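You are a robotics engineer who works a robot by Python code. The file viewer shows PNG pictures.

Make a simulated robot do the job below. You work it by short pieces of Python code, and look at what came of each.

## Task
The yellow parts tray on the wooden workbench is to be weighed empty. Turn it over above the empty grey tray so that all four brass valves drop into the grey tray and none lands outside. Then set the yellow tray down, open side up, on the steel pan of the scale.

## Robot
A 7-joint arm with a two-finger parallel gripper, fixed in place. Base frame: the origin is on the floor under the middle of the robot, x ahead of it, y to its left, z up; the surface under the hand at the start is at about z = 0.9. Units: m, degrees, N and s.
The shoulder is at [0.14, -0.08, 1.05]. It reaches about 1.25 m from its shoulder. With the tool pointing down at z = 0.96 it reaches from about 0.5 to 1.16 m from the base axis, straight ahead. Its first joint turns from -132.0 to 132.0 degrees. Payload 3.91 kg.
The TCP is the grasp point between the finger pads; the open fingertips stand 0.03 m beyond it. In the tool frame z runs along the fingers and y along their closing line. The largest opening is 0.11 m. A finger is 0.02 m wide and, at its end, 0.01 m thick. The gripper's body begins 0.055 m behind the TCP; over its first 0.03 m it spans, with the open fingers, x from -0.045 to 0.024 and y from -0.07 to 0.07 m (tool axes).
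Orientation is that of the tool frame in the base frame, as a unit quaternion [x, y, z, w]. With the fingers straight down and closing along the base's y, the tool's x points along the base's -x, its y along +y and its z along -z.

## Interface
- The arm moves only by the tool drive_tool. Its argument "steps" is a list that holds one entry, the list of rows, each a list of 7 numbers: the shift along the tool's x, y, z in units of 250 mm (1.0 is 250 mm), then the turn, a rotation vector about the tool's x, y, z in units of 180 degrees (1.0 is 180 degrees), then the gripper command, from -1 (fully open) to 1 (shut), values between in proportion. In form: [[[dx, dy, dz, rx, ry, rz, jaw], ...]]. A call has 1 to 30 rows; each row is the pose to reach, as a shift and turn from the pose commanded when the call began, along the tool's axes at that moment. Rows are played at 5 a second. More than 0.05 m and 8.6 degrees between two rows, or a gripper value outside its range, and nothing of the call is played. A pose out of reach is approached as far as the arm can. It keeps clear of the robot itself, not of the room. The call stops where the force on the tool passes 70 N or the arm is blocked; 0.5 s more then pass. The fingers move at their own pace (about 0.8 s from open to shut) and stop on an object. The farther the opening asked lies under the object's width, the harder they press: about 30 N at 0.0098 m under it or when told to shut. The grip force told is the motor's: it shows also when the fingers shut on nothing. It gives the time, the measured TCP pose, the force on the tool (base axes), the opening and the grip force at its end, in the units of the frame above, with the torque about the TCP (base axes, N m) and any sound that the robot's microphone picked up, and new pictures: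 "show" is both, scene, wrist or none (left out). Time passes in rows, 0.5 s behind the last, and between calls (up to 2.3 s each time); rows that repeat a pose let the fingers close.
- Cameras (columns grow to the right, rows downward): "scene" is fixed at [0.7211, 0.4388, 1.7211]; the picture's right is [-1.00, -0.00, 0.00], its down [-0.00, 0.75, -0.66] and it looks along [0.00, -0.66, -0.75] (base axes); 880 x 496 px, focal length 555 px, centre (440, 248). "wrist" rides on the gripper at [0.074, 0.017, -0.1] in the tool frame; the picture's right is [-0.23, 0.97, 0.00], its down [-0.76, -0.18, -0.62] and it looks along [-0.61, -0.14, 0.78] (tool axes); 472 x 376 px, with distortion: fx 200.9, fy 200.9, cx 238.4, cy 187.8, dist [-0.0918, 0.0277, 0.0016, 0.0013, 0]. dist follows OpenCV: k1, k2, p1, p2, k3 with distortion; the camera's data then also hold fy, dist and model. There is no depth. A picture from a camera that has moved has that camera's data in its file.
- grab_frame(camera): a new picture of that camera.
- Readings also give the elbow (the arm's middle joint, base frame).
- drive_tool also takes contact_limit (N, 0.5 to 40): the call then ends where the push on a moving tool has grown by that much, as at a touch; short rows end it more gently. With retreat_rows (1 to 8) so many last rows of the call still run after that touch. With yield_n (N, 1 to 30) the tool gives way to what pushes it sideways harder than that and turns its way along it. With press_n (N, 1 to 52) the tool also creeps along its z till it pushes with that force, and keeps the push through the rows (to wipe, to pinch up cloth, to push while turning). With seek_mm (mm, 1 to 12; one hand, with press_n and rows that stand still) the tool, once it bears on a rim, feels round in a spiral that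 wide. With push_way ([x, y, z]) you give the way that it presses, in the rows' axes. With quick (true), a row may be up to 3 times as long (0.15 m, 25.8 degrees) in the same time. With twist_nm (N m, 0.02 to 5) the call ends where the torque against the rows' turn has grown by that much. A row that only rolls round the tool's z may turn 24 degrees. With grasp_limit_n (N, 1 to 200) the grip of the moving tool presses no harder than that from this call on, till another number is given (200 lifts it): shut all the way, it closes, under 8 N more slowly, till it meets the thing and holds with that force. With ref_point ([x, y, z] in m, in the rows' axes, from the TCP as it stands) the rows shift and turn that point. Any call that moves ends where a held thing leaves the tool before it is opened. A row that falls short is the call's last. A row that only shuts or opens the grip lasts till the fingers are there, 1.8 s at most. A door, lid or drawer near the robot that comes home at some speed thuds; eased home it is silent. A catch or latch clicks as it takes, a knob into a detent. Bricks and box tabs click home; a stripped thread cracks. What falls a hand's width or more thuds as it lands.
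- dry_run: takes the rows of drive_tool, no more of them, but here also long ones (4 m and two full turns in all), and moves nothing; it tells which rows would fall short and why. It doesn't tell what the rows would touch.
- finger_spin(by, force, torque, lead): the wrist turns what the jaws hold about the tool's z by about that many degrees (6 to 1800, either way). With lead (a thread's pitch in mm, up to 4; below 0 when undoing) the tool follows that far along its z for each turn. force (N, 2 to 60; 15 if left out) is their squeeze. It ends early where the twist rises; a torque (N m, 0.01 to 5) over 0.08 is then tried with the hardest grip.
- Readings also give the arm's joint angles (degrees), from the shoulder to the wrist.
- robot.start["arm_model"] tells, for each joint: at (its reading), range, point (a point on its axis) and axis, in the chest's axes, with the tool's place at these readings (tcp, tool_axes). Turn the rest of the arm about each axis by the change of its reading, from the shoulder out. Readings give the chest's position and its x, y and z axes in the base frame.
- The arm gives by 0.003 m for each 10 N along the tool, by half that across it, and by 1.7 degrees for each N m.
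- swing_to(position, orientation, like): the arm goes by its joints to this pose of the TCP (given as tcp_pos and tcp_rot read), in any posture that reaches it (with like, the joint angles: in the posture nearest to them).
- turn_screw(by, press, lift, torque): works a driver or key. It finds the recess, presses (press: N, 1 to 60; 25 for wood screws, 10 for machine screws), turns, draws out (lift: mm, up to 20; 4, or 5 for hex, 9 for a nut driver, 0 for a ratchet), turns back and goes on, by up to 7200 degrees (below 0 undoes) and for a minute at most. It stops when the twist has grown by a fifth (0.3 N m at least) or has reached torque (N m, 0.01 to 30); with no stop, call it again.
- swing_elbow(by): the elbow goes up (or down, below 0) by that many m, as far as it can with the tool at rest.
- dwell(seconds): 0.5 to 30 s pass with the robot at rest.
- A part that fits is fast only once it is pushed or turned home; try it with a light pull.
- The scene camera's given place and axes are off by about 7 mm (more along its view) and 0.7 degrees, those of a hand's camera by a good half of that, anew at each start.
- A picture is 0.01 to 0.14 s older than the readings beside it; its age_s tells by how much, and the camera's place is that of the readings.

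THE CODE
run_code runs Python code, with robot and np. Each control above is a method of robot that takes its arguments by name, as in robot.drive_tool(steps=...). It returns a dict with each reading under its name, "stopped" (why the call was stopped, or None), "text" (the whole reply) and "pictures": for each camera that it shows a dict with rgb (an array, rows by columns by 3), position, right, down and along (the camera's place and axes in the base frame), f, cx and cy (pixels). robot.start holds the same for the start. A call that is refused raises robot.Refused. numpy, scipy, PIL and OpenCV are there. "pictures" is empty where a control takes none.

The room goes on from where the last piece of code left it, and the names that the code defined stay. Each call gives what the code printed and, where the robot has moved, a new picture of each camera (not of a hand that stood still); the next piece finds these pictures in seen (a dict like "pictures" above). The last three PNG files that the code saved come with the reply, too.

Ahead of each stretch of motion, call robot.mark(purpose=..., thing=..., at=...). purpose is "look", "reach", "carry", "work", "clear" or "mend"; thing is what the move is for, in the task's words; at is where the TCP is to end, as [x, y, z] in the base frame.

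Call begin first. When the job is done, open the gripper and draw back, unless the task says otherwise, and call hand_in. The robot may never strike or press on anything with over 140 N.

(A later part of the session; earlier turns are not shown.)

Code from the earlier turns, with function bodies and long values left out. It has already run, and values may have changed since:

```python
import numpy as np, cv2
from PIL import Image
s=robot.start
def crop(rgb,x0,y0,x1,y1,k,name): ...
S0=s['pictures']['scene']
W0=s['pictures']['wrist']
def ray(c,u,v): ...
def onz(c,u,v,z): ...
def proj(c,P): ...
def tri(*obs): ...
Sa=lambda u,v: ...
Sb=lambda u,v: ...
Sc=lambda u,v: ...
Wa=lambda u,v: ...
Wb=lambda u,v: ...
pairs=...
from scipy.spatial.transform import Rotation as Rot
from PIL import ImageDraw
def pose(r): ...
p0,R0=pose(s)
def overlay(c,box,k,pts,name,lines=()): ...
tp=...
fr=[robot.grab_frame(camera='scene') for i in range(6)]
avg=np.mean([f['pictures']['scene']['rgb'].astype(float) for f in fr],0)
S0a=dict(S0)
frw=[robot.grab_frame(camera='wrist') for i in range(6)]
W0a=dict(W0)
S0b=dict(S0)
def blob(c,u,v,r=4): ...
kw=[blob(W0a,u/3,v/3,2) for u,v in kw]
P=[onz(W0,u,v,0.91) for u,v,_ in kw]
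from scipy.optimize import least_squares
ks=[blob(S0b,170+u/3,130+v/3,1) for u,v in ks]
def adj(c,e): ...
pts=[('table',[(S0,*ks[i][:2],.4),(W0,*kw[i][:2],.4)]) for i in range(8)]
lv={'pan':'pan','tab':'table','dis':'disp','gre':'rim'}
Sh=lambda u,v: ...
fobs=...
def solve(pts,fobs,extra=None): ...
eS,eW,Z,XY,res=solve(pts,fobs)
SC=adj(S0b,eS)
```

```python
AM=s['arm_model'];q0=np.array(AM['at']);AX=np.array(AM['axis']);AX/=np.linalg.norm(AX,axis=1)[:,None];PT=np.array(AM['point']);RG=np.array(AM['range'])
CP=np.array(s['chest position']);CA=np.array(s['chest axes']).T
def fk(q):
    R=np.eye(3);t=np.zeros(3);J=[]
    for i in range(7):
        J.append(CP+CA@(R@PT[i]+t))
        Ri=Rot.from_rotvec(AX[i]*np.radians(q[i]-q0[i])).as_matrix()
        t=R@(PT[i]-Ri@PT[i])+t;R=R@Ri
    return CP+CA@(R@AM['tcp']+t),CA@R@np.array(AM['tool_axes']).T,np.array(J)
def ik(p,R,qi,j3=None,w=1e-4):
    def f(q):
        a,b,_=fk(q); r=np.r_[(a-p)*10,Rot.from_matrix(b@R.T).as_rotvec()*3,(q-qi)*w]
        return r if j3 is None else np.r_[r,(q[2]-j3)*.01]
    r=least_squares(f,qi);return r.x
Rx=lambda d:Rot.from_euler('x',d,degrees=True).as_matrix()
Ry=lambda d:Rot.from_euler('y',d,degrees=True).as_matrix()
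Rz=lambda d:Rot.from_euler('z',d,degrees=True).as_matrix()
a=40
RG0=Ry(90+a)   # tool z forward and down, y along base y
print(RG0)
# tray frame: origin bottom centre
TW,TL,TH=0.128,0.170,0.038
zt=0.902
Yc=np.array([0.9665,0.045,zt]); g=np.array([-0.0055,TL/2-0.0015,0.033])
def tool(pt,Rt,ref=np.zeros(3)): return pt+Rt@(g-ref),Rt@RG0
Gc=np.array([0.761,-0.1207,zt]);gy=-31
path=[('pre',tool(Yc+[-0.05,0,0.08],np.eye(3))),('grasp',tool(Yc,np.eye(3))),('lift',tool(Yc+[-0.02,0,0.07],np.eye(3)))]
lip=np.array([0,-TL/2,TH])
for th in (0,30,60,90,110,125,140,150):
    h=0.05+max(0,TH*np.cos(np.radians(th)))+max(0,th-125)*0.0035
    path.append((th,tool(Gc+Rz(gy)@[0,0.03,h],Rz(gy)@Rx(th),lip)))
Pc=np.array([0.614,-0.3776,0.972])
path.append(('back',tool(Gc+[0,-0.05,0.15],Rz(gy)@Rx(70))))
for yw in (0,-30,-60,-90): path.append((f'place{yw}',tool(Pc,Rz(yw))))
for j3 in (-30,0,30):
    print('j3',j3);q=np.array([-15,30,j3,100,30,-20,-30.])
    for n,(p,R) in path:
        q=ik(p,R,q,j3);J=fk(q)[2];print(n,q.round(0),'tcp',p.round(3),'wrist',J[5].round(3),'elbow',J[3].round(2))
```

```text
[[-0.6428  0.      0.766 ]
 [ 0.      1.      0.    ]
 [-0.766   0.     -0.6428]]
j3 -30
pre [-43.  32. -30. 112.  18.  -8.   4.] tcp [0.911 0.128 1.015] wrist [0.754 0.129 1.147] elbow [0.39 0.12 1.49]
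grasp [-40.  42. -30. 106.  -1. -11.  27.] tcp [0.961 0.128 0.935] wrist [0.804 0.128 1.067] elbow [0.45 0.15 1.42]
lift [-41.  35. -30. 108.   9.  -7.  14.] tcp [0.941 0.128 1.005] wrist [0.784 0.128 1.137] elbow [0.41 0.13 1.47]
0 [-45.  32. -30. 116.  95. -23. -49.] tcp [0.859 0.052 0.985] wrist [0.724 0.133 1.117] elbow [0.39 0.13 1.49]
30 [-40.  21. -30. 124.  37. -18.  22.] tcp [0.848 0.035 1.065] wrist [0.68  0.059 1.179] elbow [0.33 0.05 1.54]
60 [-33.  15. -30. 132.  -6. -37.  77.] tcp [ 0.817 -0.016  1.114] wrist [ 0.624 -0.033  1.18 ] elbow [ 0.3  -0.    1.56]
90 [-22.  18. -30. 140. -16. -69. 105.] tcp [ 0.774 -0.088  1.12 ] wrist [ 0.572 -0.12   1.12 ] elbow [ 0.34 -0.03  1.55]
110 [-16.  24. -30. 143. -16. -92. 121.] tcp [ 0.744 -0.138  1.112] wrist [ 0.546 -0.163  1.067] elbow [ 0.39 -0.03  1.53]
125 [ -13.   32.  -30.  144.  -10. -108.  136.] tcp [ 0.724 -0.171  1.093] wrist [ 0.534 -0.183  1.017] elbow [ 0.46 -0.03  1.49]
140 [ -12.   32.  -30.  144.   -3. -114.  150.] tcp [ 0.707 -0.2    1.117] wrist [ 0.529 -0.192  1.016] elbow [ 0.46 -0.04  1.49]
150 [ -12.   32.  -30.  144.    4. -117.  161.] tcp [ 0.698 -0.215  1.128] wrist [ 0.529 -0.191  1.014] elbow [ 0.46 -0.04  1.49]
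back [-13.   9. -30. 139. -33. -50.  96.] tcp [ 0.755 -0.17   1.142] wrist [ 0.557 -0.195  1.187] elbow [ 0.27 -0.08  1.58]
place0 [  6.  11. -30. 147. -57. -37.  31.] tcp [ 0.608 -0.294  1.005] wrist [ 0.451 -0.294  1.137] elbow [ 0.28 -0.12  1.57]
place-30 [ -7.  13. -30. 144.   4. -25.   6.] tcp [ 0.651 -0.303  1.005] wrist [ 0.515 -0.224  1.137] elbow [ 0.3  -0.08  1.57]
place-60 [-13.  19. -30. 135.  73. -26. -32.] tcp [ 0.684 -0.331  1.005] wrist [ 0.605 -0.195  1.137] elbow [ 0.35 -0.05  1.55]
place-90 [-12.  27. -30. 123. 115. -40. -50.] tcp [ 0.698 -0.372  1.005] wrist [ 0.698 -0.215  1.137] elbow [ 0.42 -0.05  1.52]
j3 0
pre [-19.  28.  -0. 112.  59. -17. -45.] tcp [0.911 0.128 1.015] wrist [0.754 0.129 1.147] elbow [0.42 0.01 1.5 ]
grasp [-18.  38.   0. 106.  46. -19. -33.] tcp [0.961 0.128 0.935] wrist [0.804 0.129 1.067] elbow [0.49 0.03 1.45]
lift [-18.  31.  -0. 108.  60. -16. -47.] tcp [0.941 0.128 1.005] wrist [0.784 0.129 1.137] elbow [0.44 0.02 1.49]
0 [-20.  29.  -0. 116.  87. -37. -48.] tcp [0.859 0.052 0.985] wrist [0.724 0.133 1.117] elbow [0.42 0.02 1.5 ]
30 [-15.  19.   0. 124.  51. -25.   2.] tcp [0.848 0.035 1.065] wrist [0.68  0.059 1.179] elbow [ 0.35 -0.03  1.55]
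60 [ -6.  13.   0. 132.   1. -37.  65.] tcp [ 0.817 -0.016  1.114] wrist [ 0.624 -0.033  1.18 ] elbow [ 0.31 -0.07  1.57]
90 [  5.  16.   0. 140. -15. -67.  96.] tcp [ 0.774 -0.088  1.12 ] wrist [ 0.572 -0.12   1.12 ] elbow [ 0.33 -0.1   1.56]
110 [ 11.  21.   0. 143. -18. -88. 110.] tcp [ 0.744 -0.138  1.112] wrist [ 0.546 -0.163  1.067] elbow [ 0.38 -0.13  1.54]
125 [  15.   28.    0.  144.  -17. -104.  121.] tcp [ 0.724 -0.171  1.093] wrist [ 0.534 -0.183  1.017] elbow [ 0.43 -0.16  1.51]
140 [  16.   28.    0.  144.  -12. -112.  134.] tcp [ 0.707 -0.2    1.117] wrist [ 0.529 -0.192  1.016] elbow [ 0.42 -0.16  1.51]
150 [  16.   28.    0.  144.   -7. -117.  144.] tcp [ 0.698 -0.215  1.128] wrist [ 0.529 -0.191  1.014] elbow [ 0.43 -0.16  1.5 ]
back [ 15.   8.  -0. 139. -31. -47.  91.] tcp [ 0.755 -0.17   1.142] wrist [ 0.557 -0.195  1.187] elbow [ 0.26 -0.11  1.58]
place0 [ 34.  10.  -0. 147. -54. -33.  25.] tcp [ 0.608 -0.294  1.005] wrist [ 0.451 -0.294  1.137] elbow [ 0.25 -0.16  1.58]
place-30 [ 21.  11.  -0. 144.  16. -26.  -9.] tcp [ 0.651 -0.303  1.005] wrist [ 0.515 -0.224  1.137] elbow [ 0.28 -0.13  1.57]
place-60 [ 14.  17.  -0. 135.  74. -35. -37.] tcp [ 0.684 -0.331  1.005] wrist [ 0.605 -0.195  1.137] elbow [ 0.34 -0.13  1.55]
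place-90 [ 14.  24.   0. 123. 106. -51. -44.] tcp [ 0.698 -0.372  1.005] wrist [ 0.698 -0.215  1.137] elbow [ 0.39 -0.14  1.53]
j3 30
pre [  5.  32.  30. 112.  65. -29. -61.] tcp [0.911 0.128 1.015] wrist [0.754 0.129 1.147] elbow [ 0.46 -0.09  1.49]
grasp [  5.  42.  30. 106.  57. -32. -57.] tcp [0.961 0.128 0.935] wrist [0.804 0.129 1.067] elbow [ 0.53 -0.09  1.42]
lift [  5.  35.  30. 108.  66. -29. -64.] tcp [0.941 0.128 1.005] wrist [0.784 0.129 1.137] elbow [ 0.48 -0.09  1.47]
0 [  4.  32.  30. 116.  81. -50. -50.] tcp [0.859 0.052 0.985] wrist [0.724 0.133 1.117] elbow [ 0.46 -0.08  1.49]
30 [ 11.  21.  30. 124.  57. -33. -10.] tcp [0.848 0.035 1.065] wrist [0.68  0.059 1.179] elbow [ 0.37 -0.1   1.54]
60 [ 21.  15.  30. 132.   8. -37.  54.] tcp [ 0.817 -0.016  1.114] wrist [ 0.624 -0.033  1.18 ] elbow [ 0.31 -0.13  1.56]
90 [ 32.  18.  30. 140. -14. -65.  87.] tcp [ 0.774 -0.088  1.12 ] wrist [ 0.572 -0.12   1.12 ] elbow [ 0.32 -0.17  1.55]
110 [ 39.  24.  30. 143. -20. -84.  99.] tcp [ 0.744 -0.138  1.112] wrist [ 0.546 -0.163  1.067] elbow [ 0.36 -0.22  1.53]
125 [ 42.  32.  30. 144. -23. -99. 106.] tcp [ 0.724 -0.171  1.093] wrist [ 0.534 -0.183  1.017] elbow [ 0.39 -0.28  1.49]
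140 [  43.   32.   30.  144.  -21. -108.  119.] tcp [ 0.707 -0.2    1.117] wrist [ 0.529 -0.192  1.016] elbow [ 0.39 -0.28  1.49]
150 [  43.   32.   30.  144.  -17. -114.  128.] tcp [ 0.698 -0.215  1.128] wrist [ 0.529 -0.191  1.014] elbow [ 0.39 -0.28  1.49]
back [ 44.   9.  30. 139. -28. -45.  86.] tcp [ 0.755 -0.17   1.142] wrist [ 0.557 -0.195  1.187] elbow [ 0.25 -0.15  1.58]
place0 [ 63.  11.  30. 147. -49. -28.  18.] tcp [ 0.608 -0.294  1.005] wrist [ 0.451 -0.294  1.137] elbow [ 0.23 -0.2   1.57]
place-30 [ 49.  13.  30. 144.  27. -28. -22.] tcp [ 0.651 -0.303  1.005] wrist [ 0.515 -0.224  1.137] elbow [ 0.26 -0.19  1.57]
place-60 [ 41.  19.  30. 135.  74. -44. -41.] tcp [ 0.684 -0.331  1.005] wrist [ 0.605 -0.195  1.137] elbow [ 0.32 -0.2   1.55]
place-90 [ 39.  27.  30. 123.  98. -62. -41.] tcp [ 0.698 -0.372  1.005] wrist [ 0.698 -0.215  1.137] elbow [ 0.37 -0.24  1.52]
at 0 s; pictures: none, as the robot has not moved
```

```python
pp,Rp=tool(Yc+[-0.045,0,0.075],np.eye(3))
qp=ik(pp,Rp,np.array([-19,28,0,112,59,-17,-45.]),3)
print(qp)
zs=[]
for t in np.linspace(0,1,9):
    p,R,J=fk(q0+(qp-q0)*t);print(p,p+R@[.103,.02,-.107]);zs.append(p[2])
assert min(zs)>1.0
robot.mark(purpose='reach',thing='yellow parts tray',at=[float(v) for v in tool(Yc,np.eye(3))[0]])
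r=robot.swing_to(position=pp.tolist(),orientation=Rot.from_matrix(Rp).as_quat().tolist(),like=qp.tolist())
print(r['text'])
```

```text
[-16.3451  29.1694   2.9993 111.6303  59.1251 -18.0225 -46.5087]
[ 0.4745 -0.2217  1.2535] [ 0.3715 -0.2017  1.3605]
[ 0.5612 -0.1869  1.233 ] [ 0.4419 -0.1824  1.3235]
[ 0.6419 -0.1444  1.2123] [ 0.5107 -0.1513  1.2844]
[ 0.7147 -0.0974  1.1901] [ 0.5753 -0.1105  1.2433]
[ 0.7784 -0.0485  1.1648] [ 0.6335 -0.0626  1.2003]
[ 0.8316 -0.      1.1349] [ 0.6834 -0.0103  1.1548]
[0.873  0.0464 1.0992] [0.7234 0.0438 1.1064]
[0.9016 0.0895 1.0575] [0.752  0.0975 1.0548]
[0.916  0.1285 1.01  ] [0.7678 0.1485 0.9999]
time_s: 3.9
tcp_pos: [0.9164, 0.1285, 1.0112]
tcp_rot: [0.0, 0.906, 0.002, 0.424]
force: [0.3, -1.0, -0.4]
torque: [0.03, -0.01, 0.03]
finger_gap: 0.1099
grip_force: 0.0
joint angles: [-15.4, 29.2, 3.8, 111.6, 58.3, -18.1, -46.1]
elbow: [0.4278, 0.0029, 1.4995]
chest position: [0.1413, -0.0016, 1.0494]
chest axes: [[1.0, 0.0004, -0.0001], [-0.0004, 1.0, 0.0], [0.0001, 0.0, 1.0]]
at 4 s; pictures: scene, wrist
```

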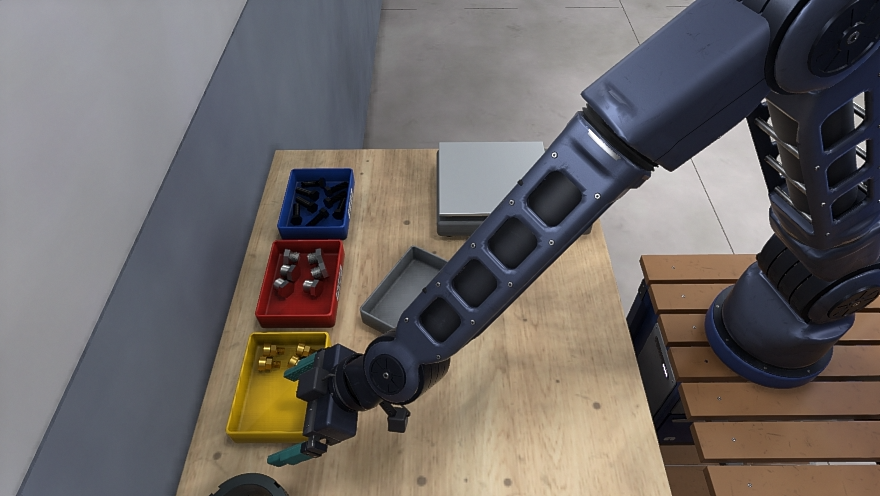

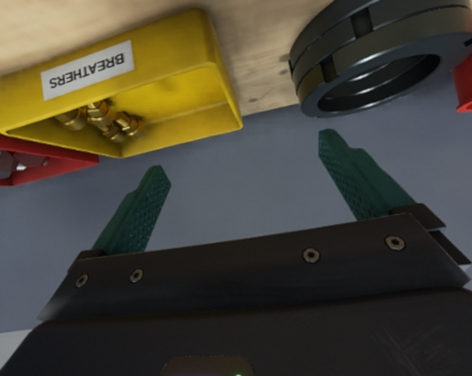

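```python
def avgpic(cam,n=5):
    fr=[robot.grab_frame(camera=cam)['pictures'][cam] for i in range(n)]
    c=dict(fr[-1]);c['rgb']=np.mean([f['rgb'].astype(float) for f in fr],0).astype(np.uint8);return c
r1=r;p1,R1=pose(r1)
S1=avgpic('scene');W1=avgpic('wrist')
def traylines(pt,Rt,w=TW,l=TL,h=TH):
    c=[(-1,-1),(1,-1),(1,1),(-1,1),(-1,-1)]
    L=[[pt+Rt@[x*w/2,y*l/2,z] for x,y in c] for z in (0,h)]+[[pt+Rt@[x*w/2,y*l/2,z] for z in (0,h)] for x,y in c[:4]]
    return [np.concatenate([np.linspace(A[i],A[i+1],8) for i in range(len(A)-1)]) for A in L]
tips=[[sx*0.0095,sy*y,0.0283] for sx in(-1,1) for sy in(-1,1) for y in (0.0557,0.063)]
overlay(adj(S1,eS),(205,320,465,496),5,[p1+R1@t for t in tips+[[0.074,0.017,-0.1],[.103,.02,-.107],[0,0,-.205]]],'a.png',traylines(Yc,np.eye(3)))
overlay(adj(W1,eW),(0,0,280,200),5,[p1+R1@t for t in tips],'b.png',traylines(Yc,np.eye(3)))
print(W1['position'],p1+R1@[0.074,0.017,-0.1], R1.T@(W1['position']-p1),R0.T@(W0['position']-p0))
```

```text
[0.793  0.1446 1.0187] [0.7922 0.1453 1.0185] [ 0.0733  0.0163 -0.0995] [ 0.0763  0.0173 -0.1003]
at 4 s; pictures: a.png, b.png
```

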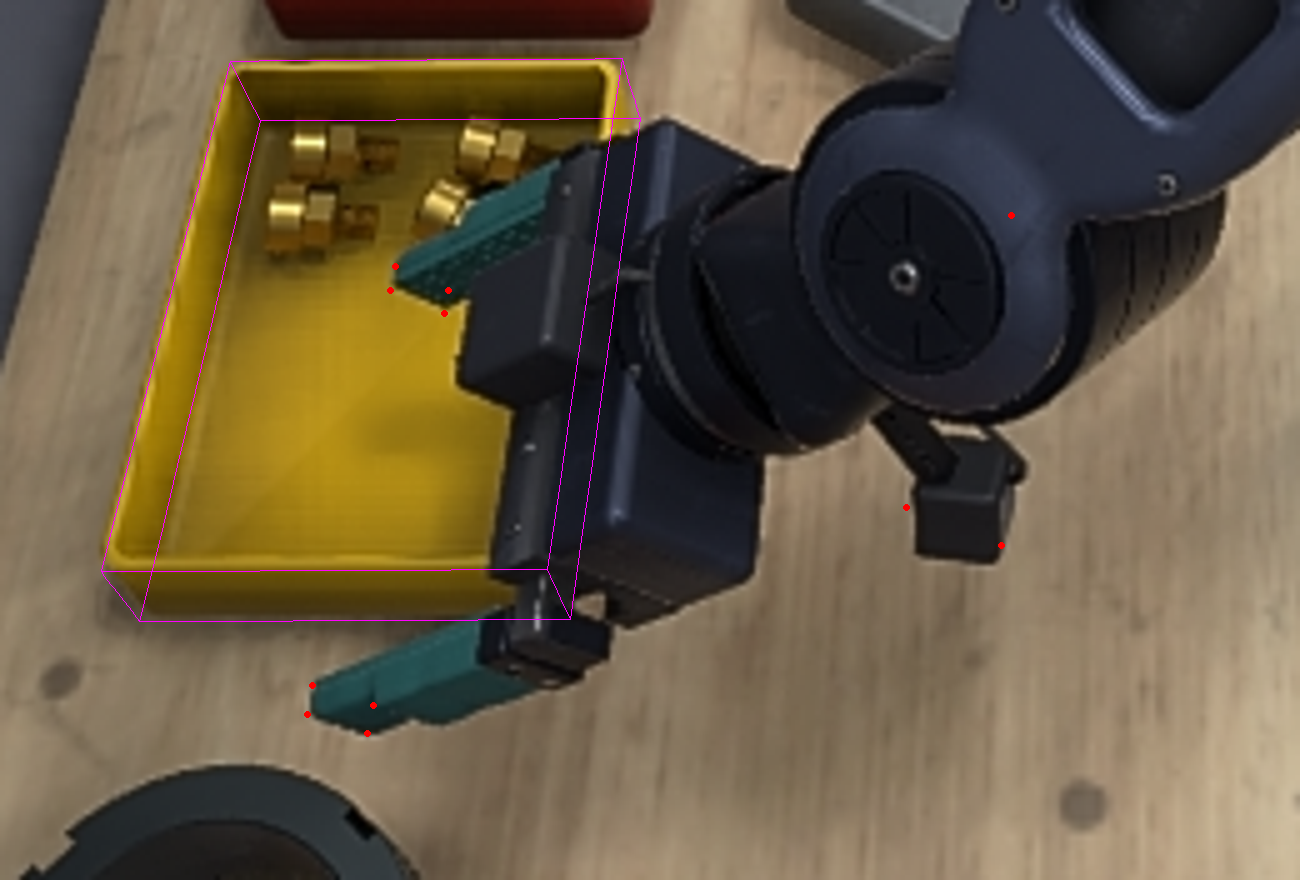

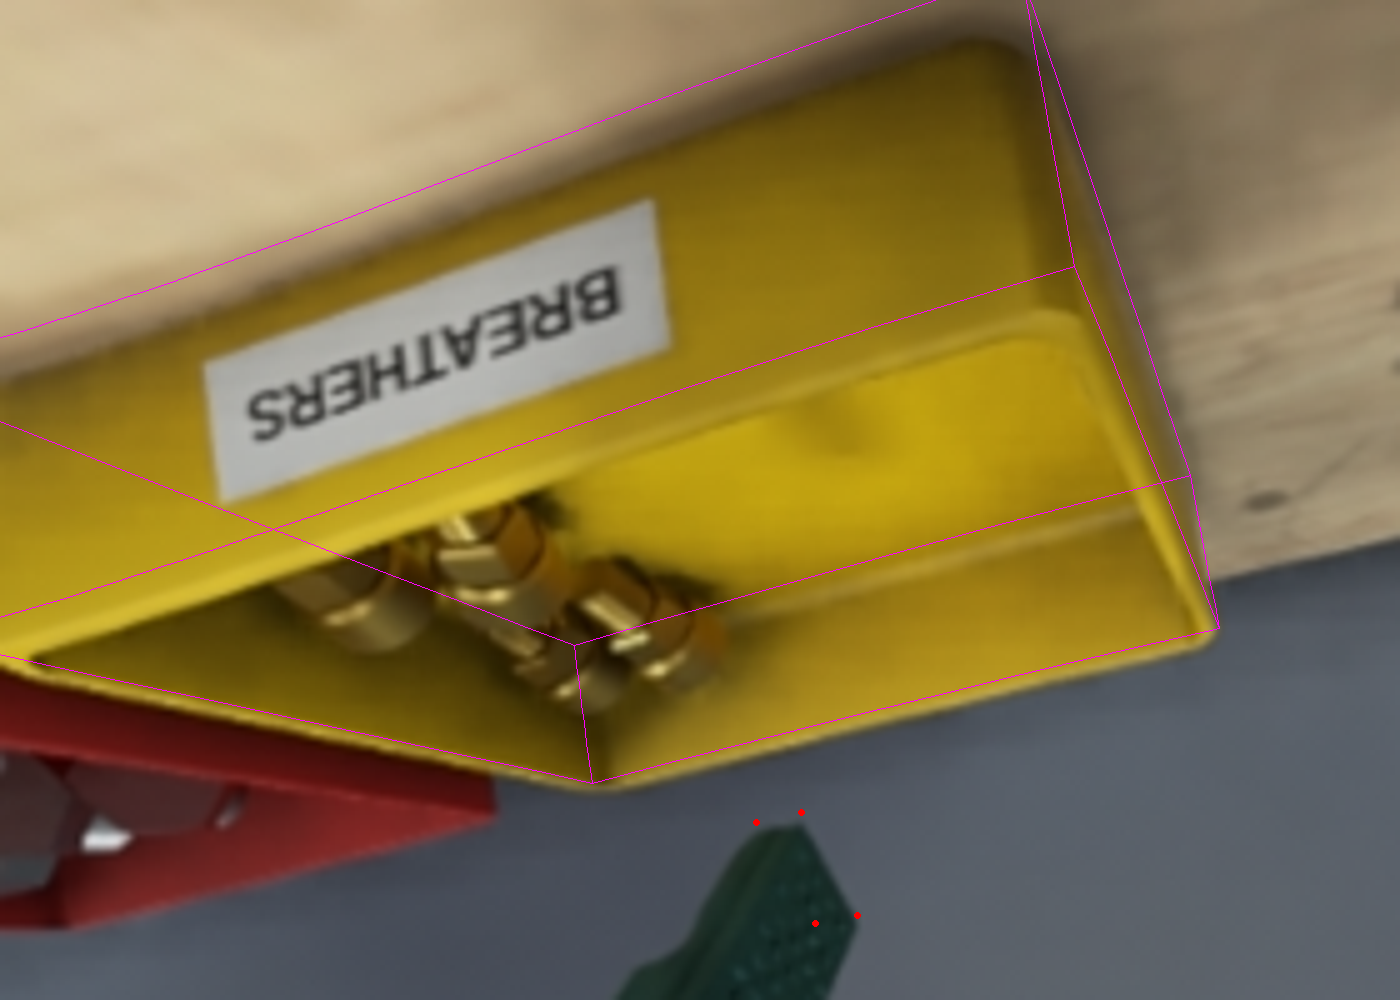

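```python
Wc=lambda u,v:(W1,u/5,v/5)
Sd=lambda u,v:(S1,205+u/5,320+v/5)
pts2=list(pts)
for A,B in [((291,166),(605,788)),((821,163),(10,660)),((722,851),(1062,330)),((122,851),(1203,635))]:
    pts2.append(('yrim',[(*Sa(*A),.6),(*Wc(*B),1.2)]))
k1=blob(S0b,217,456,2);k2=blob(W1,253,100,2);print(k1,k2)
pts2.append(('table',[(S0,*k1[:2],.4),(W1,*k2[:2],.5)]))
fobs2=fobs+[((p1,R1),*Sd(312,686),-1,1,0),((p1,R1),*Sd(310,714),-1,1,1),((p1,R1),*Sd(369,736),1,1,1),((p1,R1),*Sd(396,264),-1,-1,1),((p1,R1),*Sd(394,288),-1,-1,0)]
eS,eW,Z,XY,res=solve(pts2,fobs2)
print(XY); print(res.fun.round(1))
for c,R in((W0,R0),(W1,R1)): print(R.T@np.stack([c['right'],c['down'],c['along']],1))
```

```text
(np.float64(217.06915954459546), np.float64(455.91758363445905), np.float32(27.571594)) (np.float64(253.06293384735974), np.float64(100.32562418688107), np.float32(25.026154))
cost 26.685858537495687 71 max 1.354035856691048
scene [0.0021 0.0053 0.0005] [-0.924  -0.1263  0.4426] wrist [0.0015 0.0002 0.006 ] [-0.2338 -0.3646  0.1329] finger [0.028  0.0564 0.0097 0.007 ] 0.0014695297157360189
disp 0.9527 0.0024
pan 0.9728 0.002
rim 0.9416 0.0023
table 0.9033 0.0015
yrim 0.9432 0.0014
[[ 0.4804  0.0734]
 [ 0.6278  0.1869]
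 [ 0.7501  0.1846]
 [ 0.5352  0.0317]
 [ 0.5758 -0.0849]
 [ 0.733  -0.2386]
 [ 0.8596 -0.0089]
 [ 0.7881 -0.3172]
 [ 0.5051 -0.4811]
 [ 0.505  -0.2753]
 [ 0.7218 -0.276 ]
 [ 0.7224 -0.4817]
 [ 0.4015 -0.5472]
 [ 0.4793 -0.4248]
 [ 0.449  -0.4244]
 [ 0.4493 -0.3342]
 [ 0.4784 -0.3342]
 [ 0.7709 -0.2212]
 [ 0.667  -0.159 ]
 [ 0.8555 -0.0828]
 [ 1.0281 -0.0359]
 [ 0.9055 -0.0353]
 [ 0.9054  0.1271]
 [ 1.0274  0.1266]
 [ 1.0499  0.1467]]
[ 0.3  0.8  0.  -1.3 -0.2  0.6  0.4  0.   0.9 -0.6 -0.9  0.3 -0.7  1.4 -0.3 -0.3  0.4  0.2 -0.3  0.4  0.3  0.2 -0.2  0.4  0.1  0.1 -0.1  0.2  0.2
  0.1 -0.1  0.2 -0.3 -0.5  0.5 -0.4 -0.2  0.1 -0.2 -0.4 -0.2 -0.4  0.6 -0.5 -0.4 -0.4  0.3 -0.9 -0.3  0.2 -0.1 -0.2  0.3  0.1 -0.   0.4  0.2 -0.1
  0.1  0.3  0.   0.4 -0.3  0.2  1.   0.7 -0.3  1.1 -0.4 -0.3  0.2 -0.5 -0.  -0.   0.  -0.  -0.1 -0.1  0.1 -0.1 -0.2 -0.2  0.1 -0.2  0.2  0.1 -0.1
  0.4  0.2 -0.1  0.1  0.2 -0.1  0.2 -0.3 -0.1  0.1 -0.   0.1  0.2 -0.3  0.4 -0.3  0.5 -0.9 -0.5 -0.  -1.2  0.2 -0.1  0.5  0.9 -0.1 -0.5  0.5 -0.3
  0.2  0.1 -0.8 -0.1  0.9  0.3 -0.9  0.1 -0.1 -0.6  0.4  0.4 -0.3 -0.2 -0.4  0.7  0.7  0.5 -0.2  0.4  0.5 -0.1  0.3  0.5 -0.3  0.1]
[[-0.2251 -0.761  -0.6085]
 [ 0.9743 -0.1755 -0.1409]
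 [ 0.0004 -0.6246  0.7809]]
[[-0.2281 -0.7632 -0.6045]
 [ 0.9736 -0.1776 -0.1434]
 [ 0.0021 -0.6213  0.7835]]
at 4 s; pictures: none, as the robot has not moved
```

```python
zt=0.9033;TW,TL,TH=0.129,0.169,0.040
Yc=np.array([0.9666,0.0456,zt]); g=np.array([-0.005,TL/2-0.0015,0.034])
cmd=[pp.copy(),Rp.copy()]
def rows(poses,base=None):
    pc,Rc=base or cmd
    return [[*map(float,Rc.T@(p-pc)/0.25),*map(float,Rot.from_matrix(Rc.T@R).as_rotvec()/np.pi),float(j)] for p,R,j in poses]
def go(poses,**k):
    r=robot.drive_tool(steps=[rows(poses)],**k)
    if r['stopped']: cmd[:]=pose(r)
    else: cmd[:]=[poses[-1][0].copy(),poses[-1][1].copy()]
    print(r['text']);return r
jaw=lambda gap:1-2*gap/0.11
sm=lambda t:t*t*(3-2*t)
pg,Rg=tool(Yc,np.eye(3));print(pg)
N=9
ps=[(pp+(pg-pp)*sm(i/N),Rg,jaw(0.11-0.08*min(1,i/4))) for i in range(1,N+1)]
robot.mark(purpose='reach',thing='yellow parts tray',at=pg.tolist())
r2=go(ps)
```

```text
[0.9616 0.1286 0.9373]
time_s: 6.1
tcp_pos: [0.9622, 0.1298, 0.9381]
tcp_rot: [0.0, 0.906, 0.002, 0.424]
force: [-0.9, 0.0, 0.3]
torque: [-0.01, 0.02, 0.0]
finger_gap: 0.0305
grip_force: 0.0
joint angles: [-12.1, 38.3, 6.9, 106.2, 50.0, -21.1, -39.8]
elbow: [0.5027, 0.0012, 1.4462]
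joints allow a turn about the tool's z of: [300.0, -320.0]
chest position: [0.1413, -0.0016, 1.0494]
chest axes: [[1.0, 0.0004, -0.0001], [-0.0004, 1.0, 0.0], [0.0001, 0.0, 1.0]]
at 6 s; pictures: scene, wrist
```

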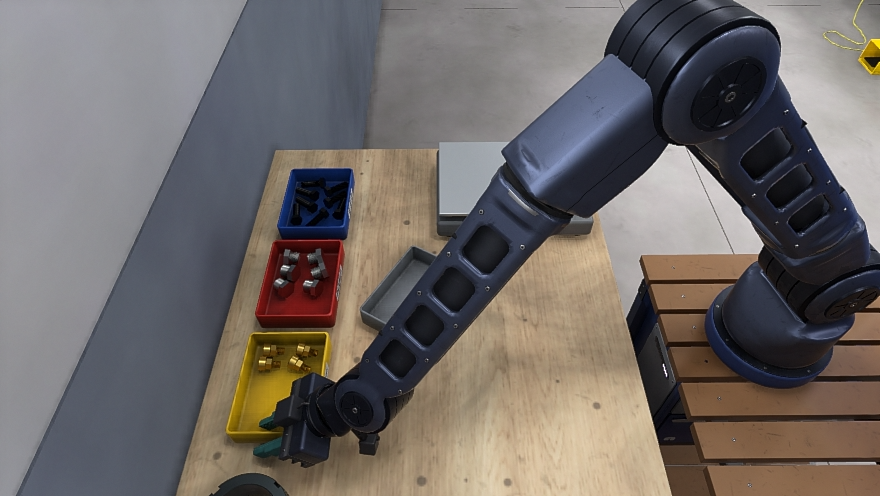

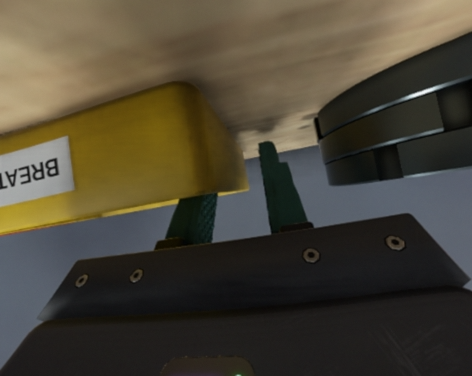

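```python
p2,R2=pose(r2)
S2=avgpic('scene');W2=avgpic('wrist')
tips2=[[sx*0.0097,sy*y,0.028] for sx in(-1,1) for sy in(-1,1) for y in (0.016,0.023)]
def bright(c,gm=.7):
    c=dict(c);c['rgb']=(255*(c['rgb']/255)**gm).astype(np.uint8);return c
overlay(bright(adj(S2,eS)),(205,320,425,496),5,[p2+R2@t for t in tips2],'a.png',traylines(Yc,np.eye(3)))
overlay(bright(adj(W2,eW)),(0,50,340,270),4,[p2+R2@t for t in tips2],'b.png',traylines(Yc,np.eye(3)))
```

```text
at 6 s; pictures: a.png, b.png
```

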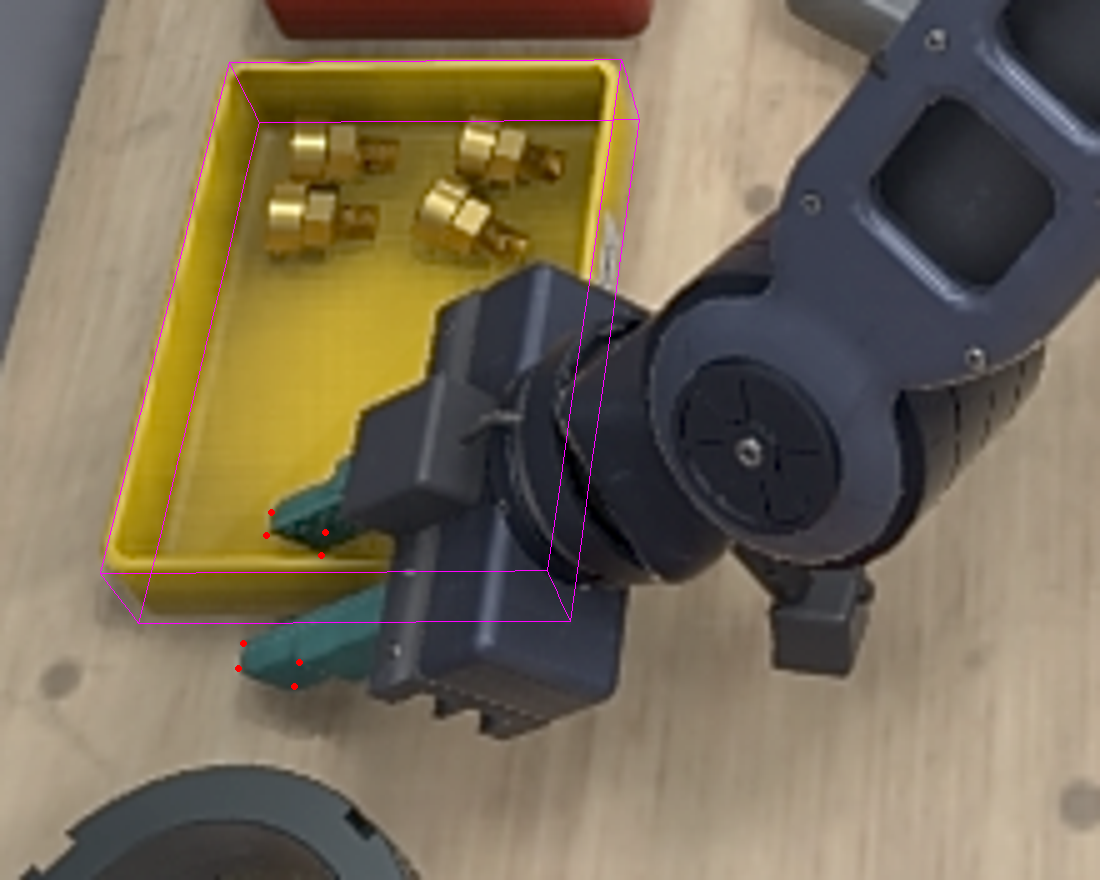

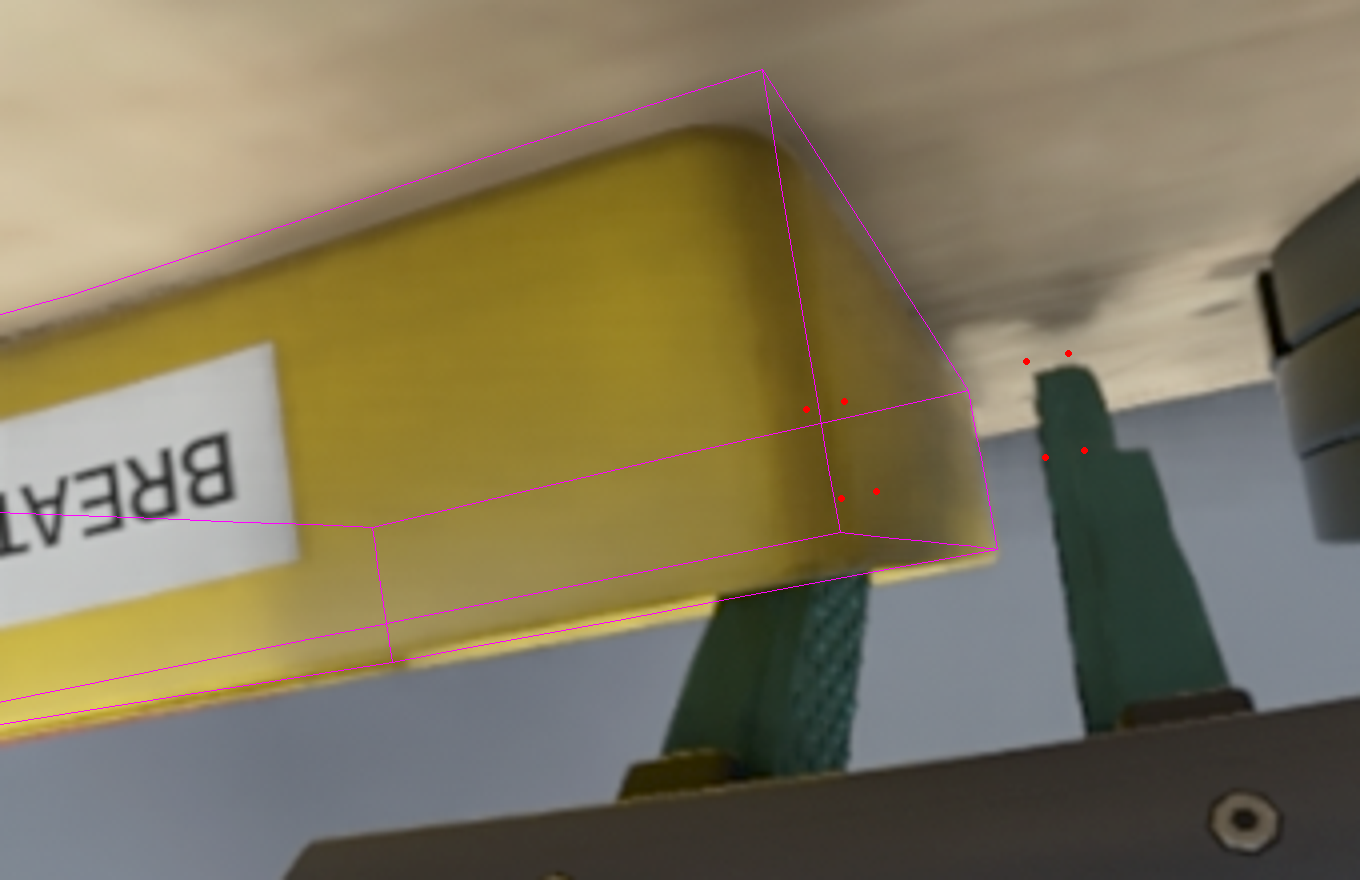

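```python
r=go([(pg,Rg,1)]*3)
assert r['finger_gap']<0.008 and not r['stopped']
pl=pg+[-0.005,0,0.065]
robot.mark(purpose='carry',thing='yellow parts tray',at=pl.tolist())
N=8
r3=go([(pg+(pl-pg)*sm(i/N)*[i/N,1,1],Rg,1) for i in range(1,N+1)])
```

```text
time_s: 7.2
tcp_pos: [0.9623, 0.1297, 0.9378]
tcp_rot: [0.0, 0.906, 0.0, 0.423]
force: [0.9, -0.2, 0.2]
mean force: [0.12, -0.06, 0.3]
torque: [-0.04, -0.01, -0.04]
finger_gap: 0.0034
grip_force: 29.8
joint angles: [-12.3, 38.3, 6.8, 106.2, 50.2, -21.2, -39.9]
elbow: [0.5006, 0.0022, 1.4468]
joints allow a turn about the tool's z of: [300.0, -320.0]
chest position: [0.1413, -0.0016, 1.0494]
chest axes: [[1.0, 0.0004, -0.0001], [-0.0004, 1.0, 0.0], [0.0001, 0.0, 1.0]]
time_s: 9.7
tcp_pos: [0.9572, 0.1285, 1.0021]
tcp_rot: [0.0, 0.907, 0.002, 0.422]
force: [0.0, 0.6, -2.7]
torque: [0.32, 0.02, -0.01]
finger_gap: 0.0034
grip_force: 30.0
joint angles: [-16.4, 32.8, 1.5, 106.1, 61.6, -15.8, -49.6]
elbow: [0.4582, 0.0135, 1.4796]
joints allow a turn about the tool's z of: [300.0, -320.0]
chest position: [0.1413, -0.0016, 1.0494]
chest axes: [[1.0, 0.0004, -0.0001], [-0.0004, 1.0, 0.0], [0.0001, 0.0, 1.0]]
at 10 s; pictures: scene, wrist
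```

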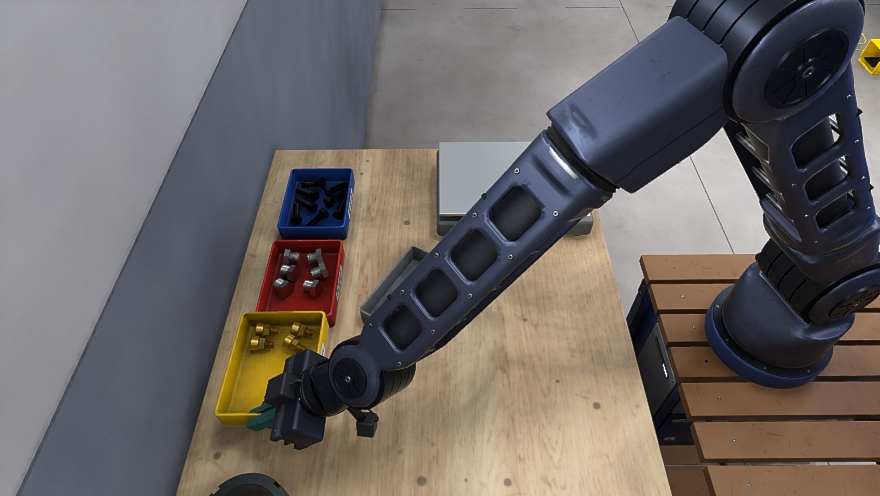

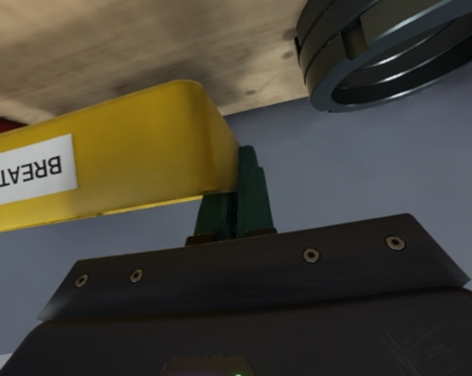

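```python
p3,R3=pose(r3)
S3=avgpic('scene');W3=avgpic('wrist')
def trayof(p,R):
    Rt=R@RG0.T; return p-Rt@g,Rt
overlay(bright(adj(S3,eS)),(195,290,415,466),5,[],'a.png',traylines(*trayof(p3,R3)))
SC=adj(S0b,eS)
G=np.array([onz(SC,*Sb(u,v)[1:],zt+TH-0.001) for u,v in [(477,114),(882,300),(542,783),(112,553)]]);print(G)
Gc=G.mean(0);Gc[2]=zt
d=(G[3]-G[0]+G[2]-G[1])/2;e=(G[0]-G[1]+G[3]-G[2])/2
print(Gc,np.linalg.norm(d),np.linalg.norm(e),np.degrees(np.arctan2(d[1],d[0]))-90,np.degrees(np.arctan2(e[1],e[0])))
gy=-31.3
overlay(SC,(345,230,485,365),7,[],'b.png',traylines(Gc,Rz(gy)))
# wrist size
q=np.array(r3['joint angles']);_,_,J=fk(q)
ax=np.cross(J[5]-J[4],R3[:,2]);ax/=np.linalg.norm(ax)
u=R3[:,2];v=np.cross(ax,u)
circ=lambda o,r:[J[5]+ax*o+r*(np.cos(t)*u+np.sin(t)*v) for t in np.linspace(0,2*np.pi,30)]
overlay(bright(adj(S3,eS)),(260,270,480,466),5,[],'c.png',[circ(.045,.035),circ(-.045,.035)])
```

```text
[[ 0.7711 -0.2209  0.9423]
 [ 0.6673 -0.1583  0.9423]
 [ 0.7507 -0.0191  0.9423]
 [ 0.8548 -0.0832  0.9423]]
[ 0.761  -0.1204  0.9033] 0.16167018213838044 0.12180857073878963 -31.11549759459384 -31.355041108917693
at 10 s; pictures: a.png, b.png, c.png
```

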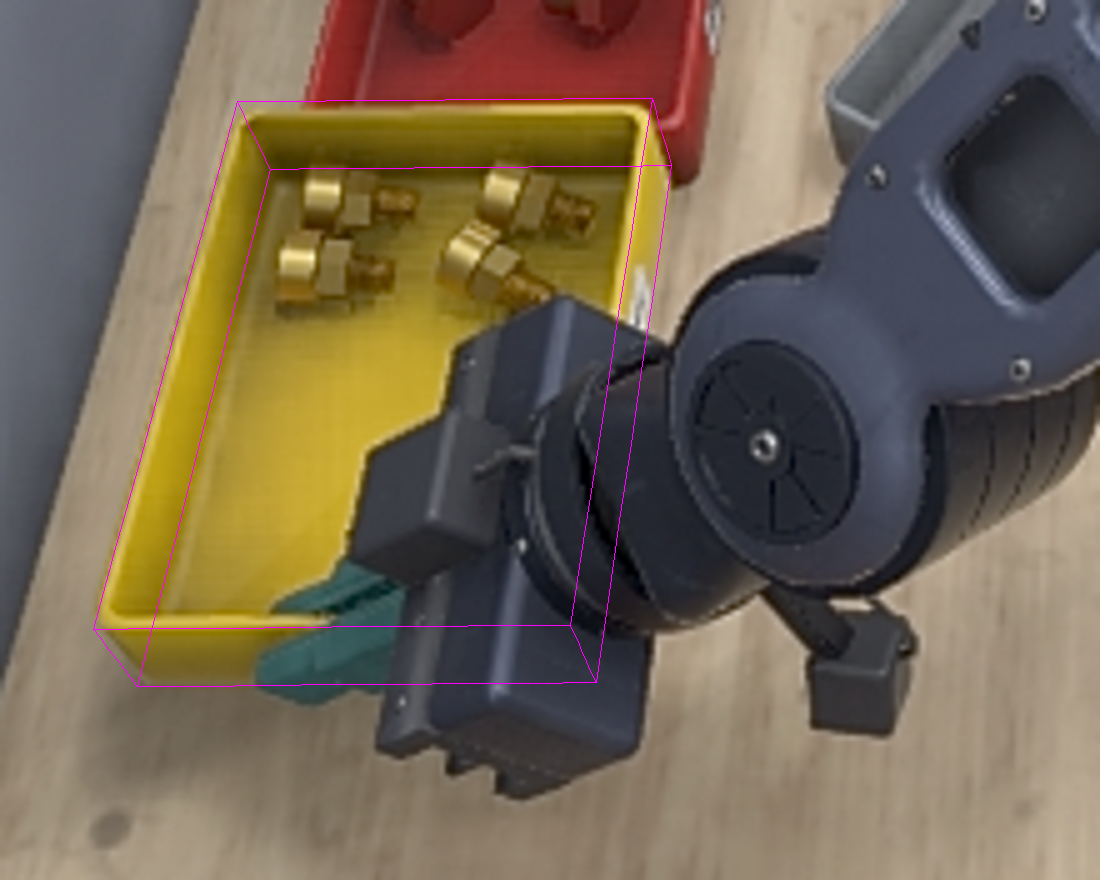

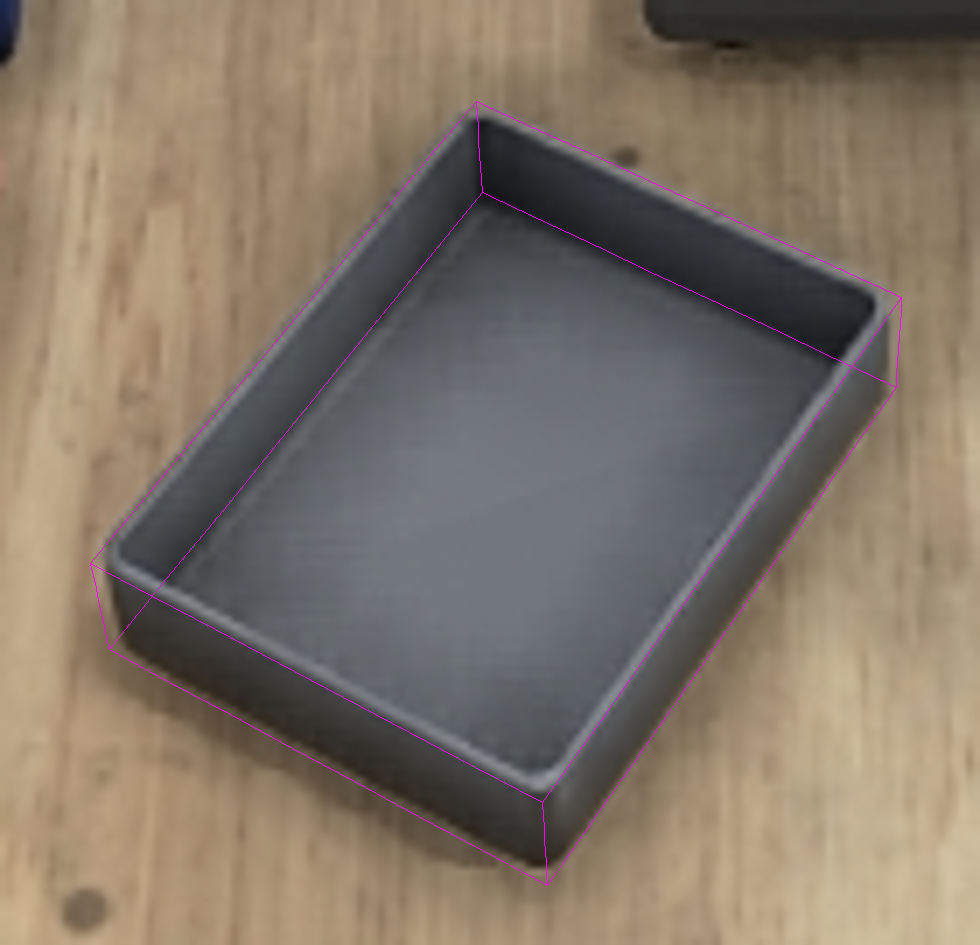

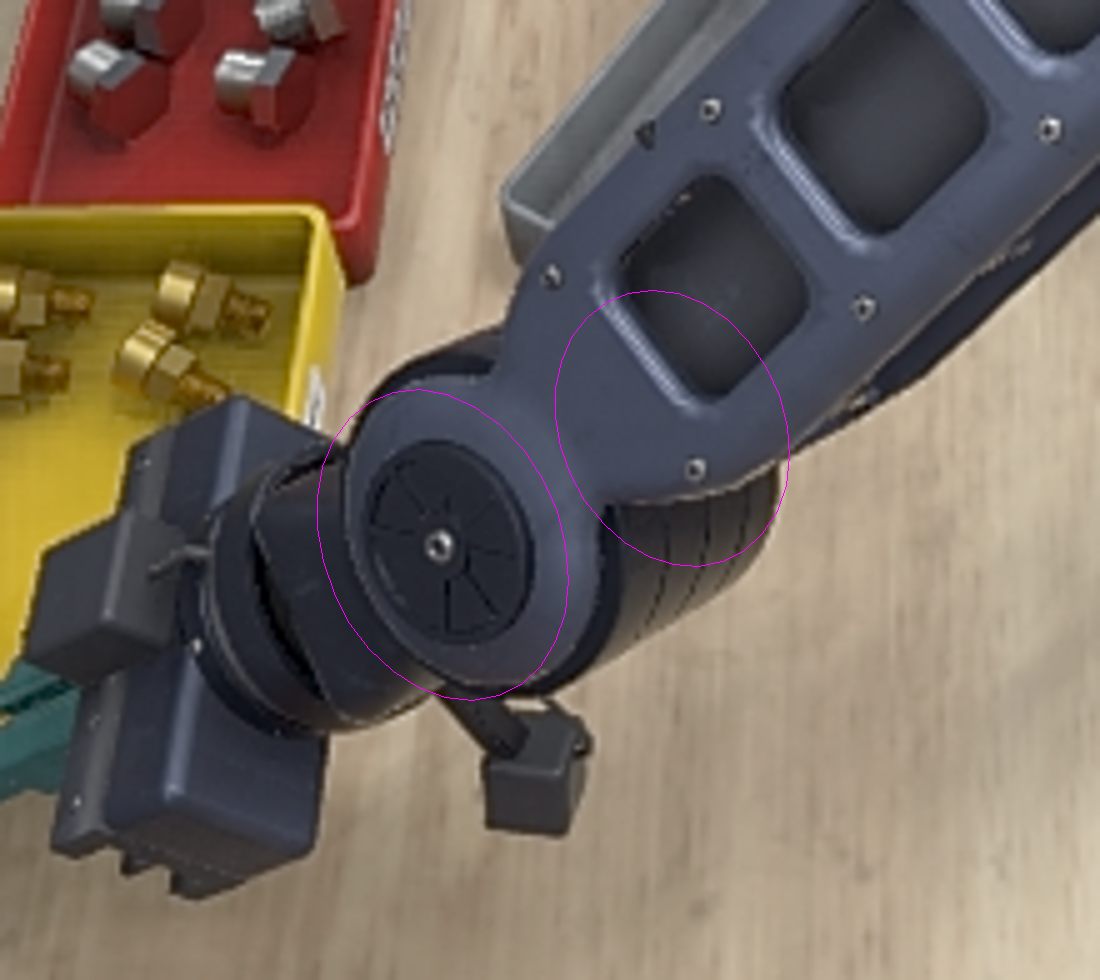

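```python
import itertools
lip=np.array([0,-TL/2,TH])
def boxpts(lo,hi,n=5): return np.array(list(itertools.product(*[np.linspace(a,b,n) for a,b in zip(lo,hi)])))
HAND=np.vstack([boxpts([-.03,-.07,-.115],[.03,.07,-.055]),boxpts([-.05,-.025,-.115],[0,.025,-.06]),boxpts([.065,0,-.13],[.105,.04,-.09],3),boxpts([-.04,-.04,-.2],[.04,.04,-.115])])
TRAY=boxpts([-TW/2,-TL/2,0],[TW/2,TL/2,TH],7)
OB={'table':([.75,0,.8],np.eye(3),[.35,.6,zt-.8]),'grey':(Gc+[0,0,.02],Rz(gy),[TW/2,TL/2,.02]),'red':([.9666,-.16,zt+.02],np.eye(3),[TW/2,TL/2+.005,.02]),'scale':([.575,-.378,.938],np.eye(3),[.155,.115,.036])}
def dist(P,o):
    c,R,h=o;d=np.abs((P-c)@R)-h;return (np.linalg.norm(np.maximum(d,0),axis=1)+np.minimum(d.max(1),0)).min()
def check(ps,q,step=1):
    for i,(p,R,j) in enumerate(ps):
        q=ik(p,R,q,q[2]);J=fk(q)[2];pt,Rt=trayof(p,R)
        if i%step and i!=len(ps)-1: continue
        o=[]
        for n,P,rr in (('tray',pt+TRAY@Rt.T,0),('hand',p+HAND@R.T,0),('wrist',J[5:6],.06)):
            m=min((dist(P,b)-rr,k) for k,b in OB.items());o.append(f'{n}:{m[0]:.3f} {m[1]}')
        print(i,'tilt %.0f'%np.degrees(np.arccos(np.clip(Rt[2,2],-1,1))),q.round(0),p.round(3),*o)
    return q
def pour(th):
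    k=max(0,(th-118)/40);ph=15*k**1.5
    Rt=Rz(gy)@Ry(ph)@Rx(th)
    low=((TRAY-lip)@Rt.T)[:,2].min()
    cl=np.interp(th,[30,70,90],[0.016,0.009,0.007])+0.022*k**1.5
    return tool(Gc+Rz(gy)@[0,0.032,TH+cl-low],Rt,lip)
pt,Rt=trayof(*cmd);L0=pt+Rt@lip
pt1,Rt1=trayof(*pour(45));L1=pt1+Rt1@lip
A=[];N=18
for i in range(1,N+1):
    t=i/N;k=sm(t);th=45*sm(t)**1.5
    Rt=Rz(gy*k)@Rx(th);L=L0+(L1-L0)*k;L[2]=L0[2]+(L1[2]-L0[2])*k*k
    A.append((*tool(L,Rt,lip),1))
ths=np.interp(np.arange(1,31),[0,1,6,21,23,29,30],[45,48,73,115,123,155,158])
B=[(*pour(t),1) for t in ths]
q=check(A,np.array(r3['joint angles']),2);q=check(B,q,2)
print(robot.dry_run(steps=[rows(A[1::2]+B[1::2])])['text'])
```

```text
0 tilt 0 [-17.  33.   1. 106.  62. -16. -50.] [0.956 0.128 1.002] tray:0.040 red hand:0.077 table wrist:0.171 table
2 tilt 1 [-17.  32.   1. 107.  64. -17. -50.] [0.95  0.125 1.005] tray:0.036 red hand:0.079 table wrist:0.173 table
4 tilt 4 [-17.  31.   1. 109.  66. -18. -47.] [0.939 0.118 1.012] tray:0.030 red hand:0.086 table wrist:0.180 table
6 tilt 9 [-16.  28.   2. 111.  65. -18. -39.] [0.925 0.107 1.025] tray:0.024 red hand:0.100 table wrist:0.190 grey
8 tilt 16 [-15.  26.   2. 114.  59. -18. -26.] [0.909 0.092 1.043] tray:0.021 red hand:0.118 table wrist:0.193 grey
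10 tilt 24 [-14.  22.   2. 117.  49. -19.  -7.] [0.89  0.072 1.062] tray:0.018 grey hand:0.121 grey wrist:0.197 grey
12 tilt 33 [-12.  19.   2. 121.  37. -21.  12.] [0.87  0.049 1.079] tray:0.016 grey hand:0.117 grey wrist:0.200 grey
14 tilt 40 [-11.  17.   2. 125.  28. -24.  27.] [0.851 0.029 1.092] tray:0.014 grey hand:0.116 grey wrist:0.205 grey
16 tilt 44 [-10.  15.   2. 127.  24. -27.  35.] [0.839 0.016 1.098] tray:0.013 grey hand:0.116 grey wrist:0.207 grey
17 tilt 45 [ -9.  15.   2. 127.  24. -27.  36.] [0.837 0.014 1.099] tray:0.013 grey hand:0.116 grey wrist:0.207 grey
0 tilt 48 [ -9.  14.   2. 128.  18. -28.  43.] [0.834 0.009 1.103] tray:0.013 grey hand:0.117 grey wrist:0.207 grey
2 tilt 58 [ -5.  13.   2. 131.   5. -35.  61.] [ 0.822 -0.01   1.114] tray:0.011 grey hand:0.118 grey wrist:0.200 grey
4 tilt 68 [ -2.  13.   2. 134.  -4. -44.  75.] [ 0.809 -0.032  1.121] tray:0.009 grey hand:0.117 grey wrist:0.187 grey
6 tilt 76 [  1.  13.   2. 137.  -9. -51.  83.] [ 0.798 -0.05   1.122] tray:0.008 grey hand:0.114 grey wrist:0.173 grey
8 tilt 81 [  3.  14.   2. 138. -12. -57.  88.] [ 0.789 -0.064  1.122] tray:0.008 grey hand:0.111 grey wrist:0.161 grey
10 tilt 87 [  5.  15.   2. 140. -14. -63.  93.] [ 0.781 -0.078  1.12 ] tray:0.007 grey hand:0.107 grey wrist:0.148 grey
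12 tilt 93 [  7.  17.   2. 141. -15. -70.  97.] [ 0.773 -0.092  1.118] tray:0.007 grey hand:0.101 grey wrist:0.136 grey
14 tilt 98 [  9.  18.   2. 142. -16. -76. 101.] [ 0.764 -0.106  1.117] tray:0.007 grey hand:0.091 grey wrist:0.118 scale
16 tilt 104 [ 10.  20.   2. 143. -17. -82. 105.] [ 0.756 -0.12   1.114] tray:0.007 grey hand:0.081 grey wrist:0.099 scale
18 tilt 109 [ 12.  22.   2. 143. -17. -88. 109.] [ 0.747 -0.133  1.11 ] tray:0.007 grey hand:0.069 grey wrist:0.080 scale
20 tilt 115 [ 13.  24.   2. 144. -17. -94. 113.] [ 0.739 -0.146  1.105] tray:0.007 grey hand:0.058 grey wrist:0.062 scale
22 tilt 123 [  15.   27.    2.  144.  -17. -101.  119.] [ 0.73  -0.165  1.096] tray:0.008 grey hand:0.045 grey wrist:0.040 scale
24 tilt 134 [  16.   30.    2.  144.  -14. -107.  129.] [ 0.722 -0.19   1.085] tray:0.012 grey hand:0.035 grey wrist:0.022 scale
26 tilt 144 [  17.   32.    2.  144.   -9. -110.  140.] [ 0.717 -0.211  1.073] tray:0.019 grey hand:0.022 scale wrist:0.016 scale
28 tilt 152 [  16.   33.    2.  144.   -1. -111.  153.] [ 0.711 -0.227  1.06 ] tray:0.027 grey hand:0.018 scale wrist:0.017 table
29 tilt 154 [  15.   33.    2.  145.    2. -110.  156.] [ 0.709 -0.231  1.056] tray:0.029 grey hand:0.018 scale wrist:0.016 table
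every row is in reach
at 10 s; pictures: scene, wrist
```

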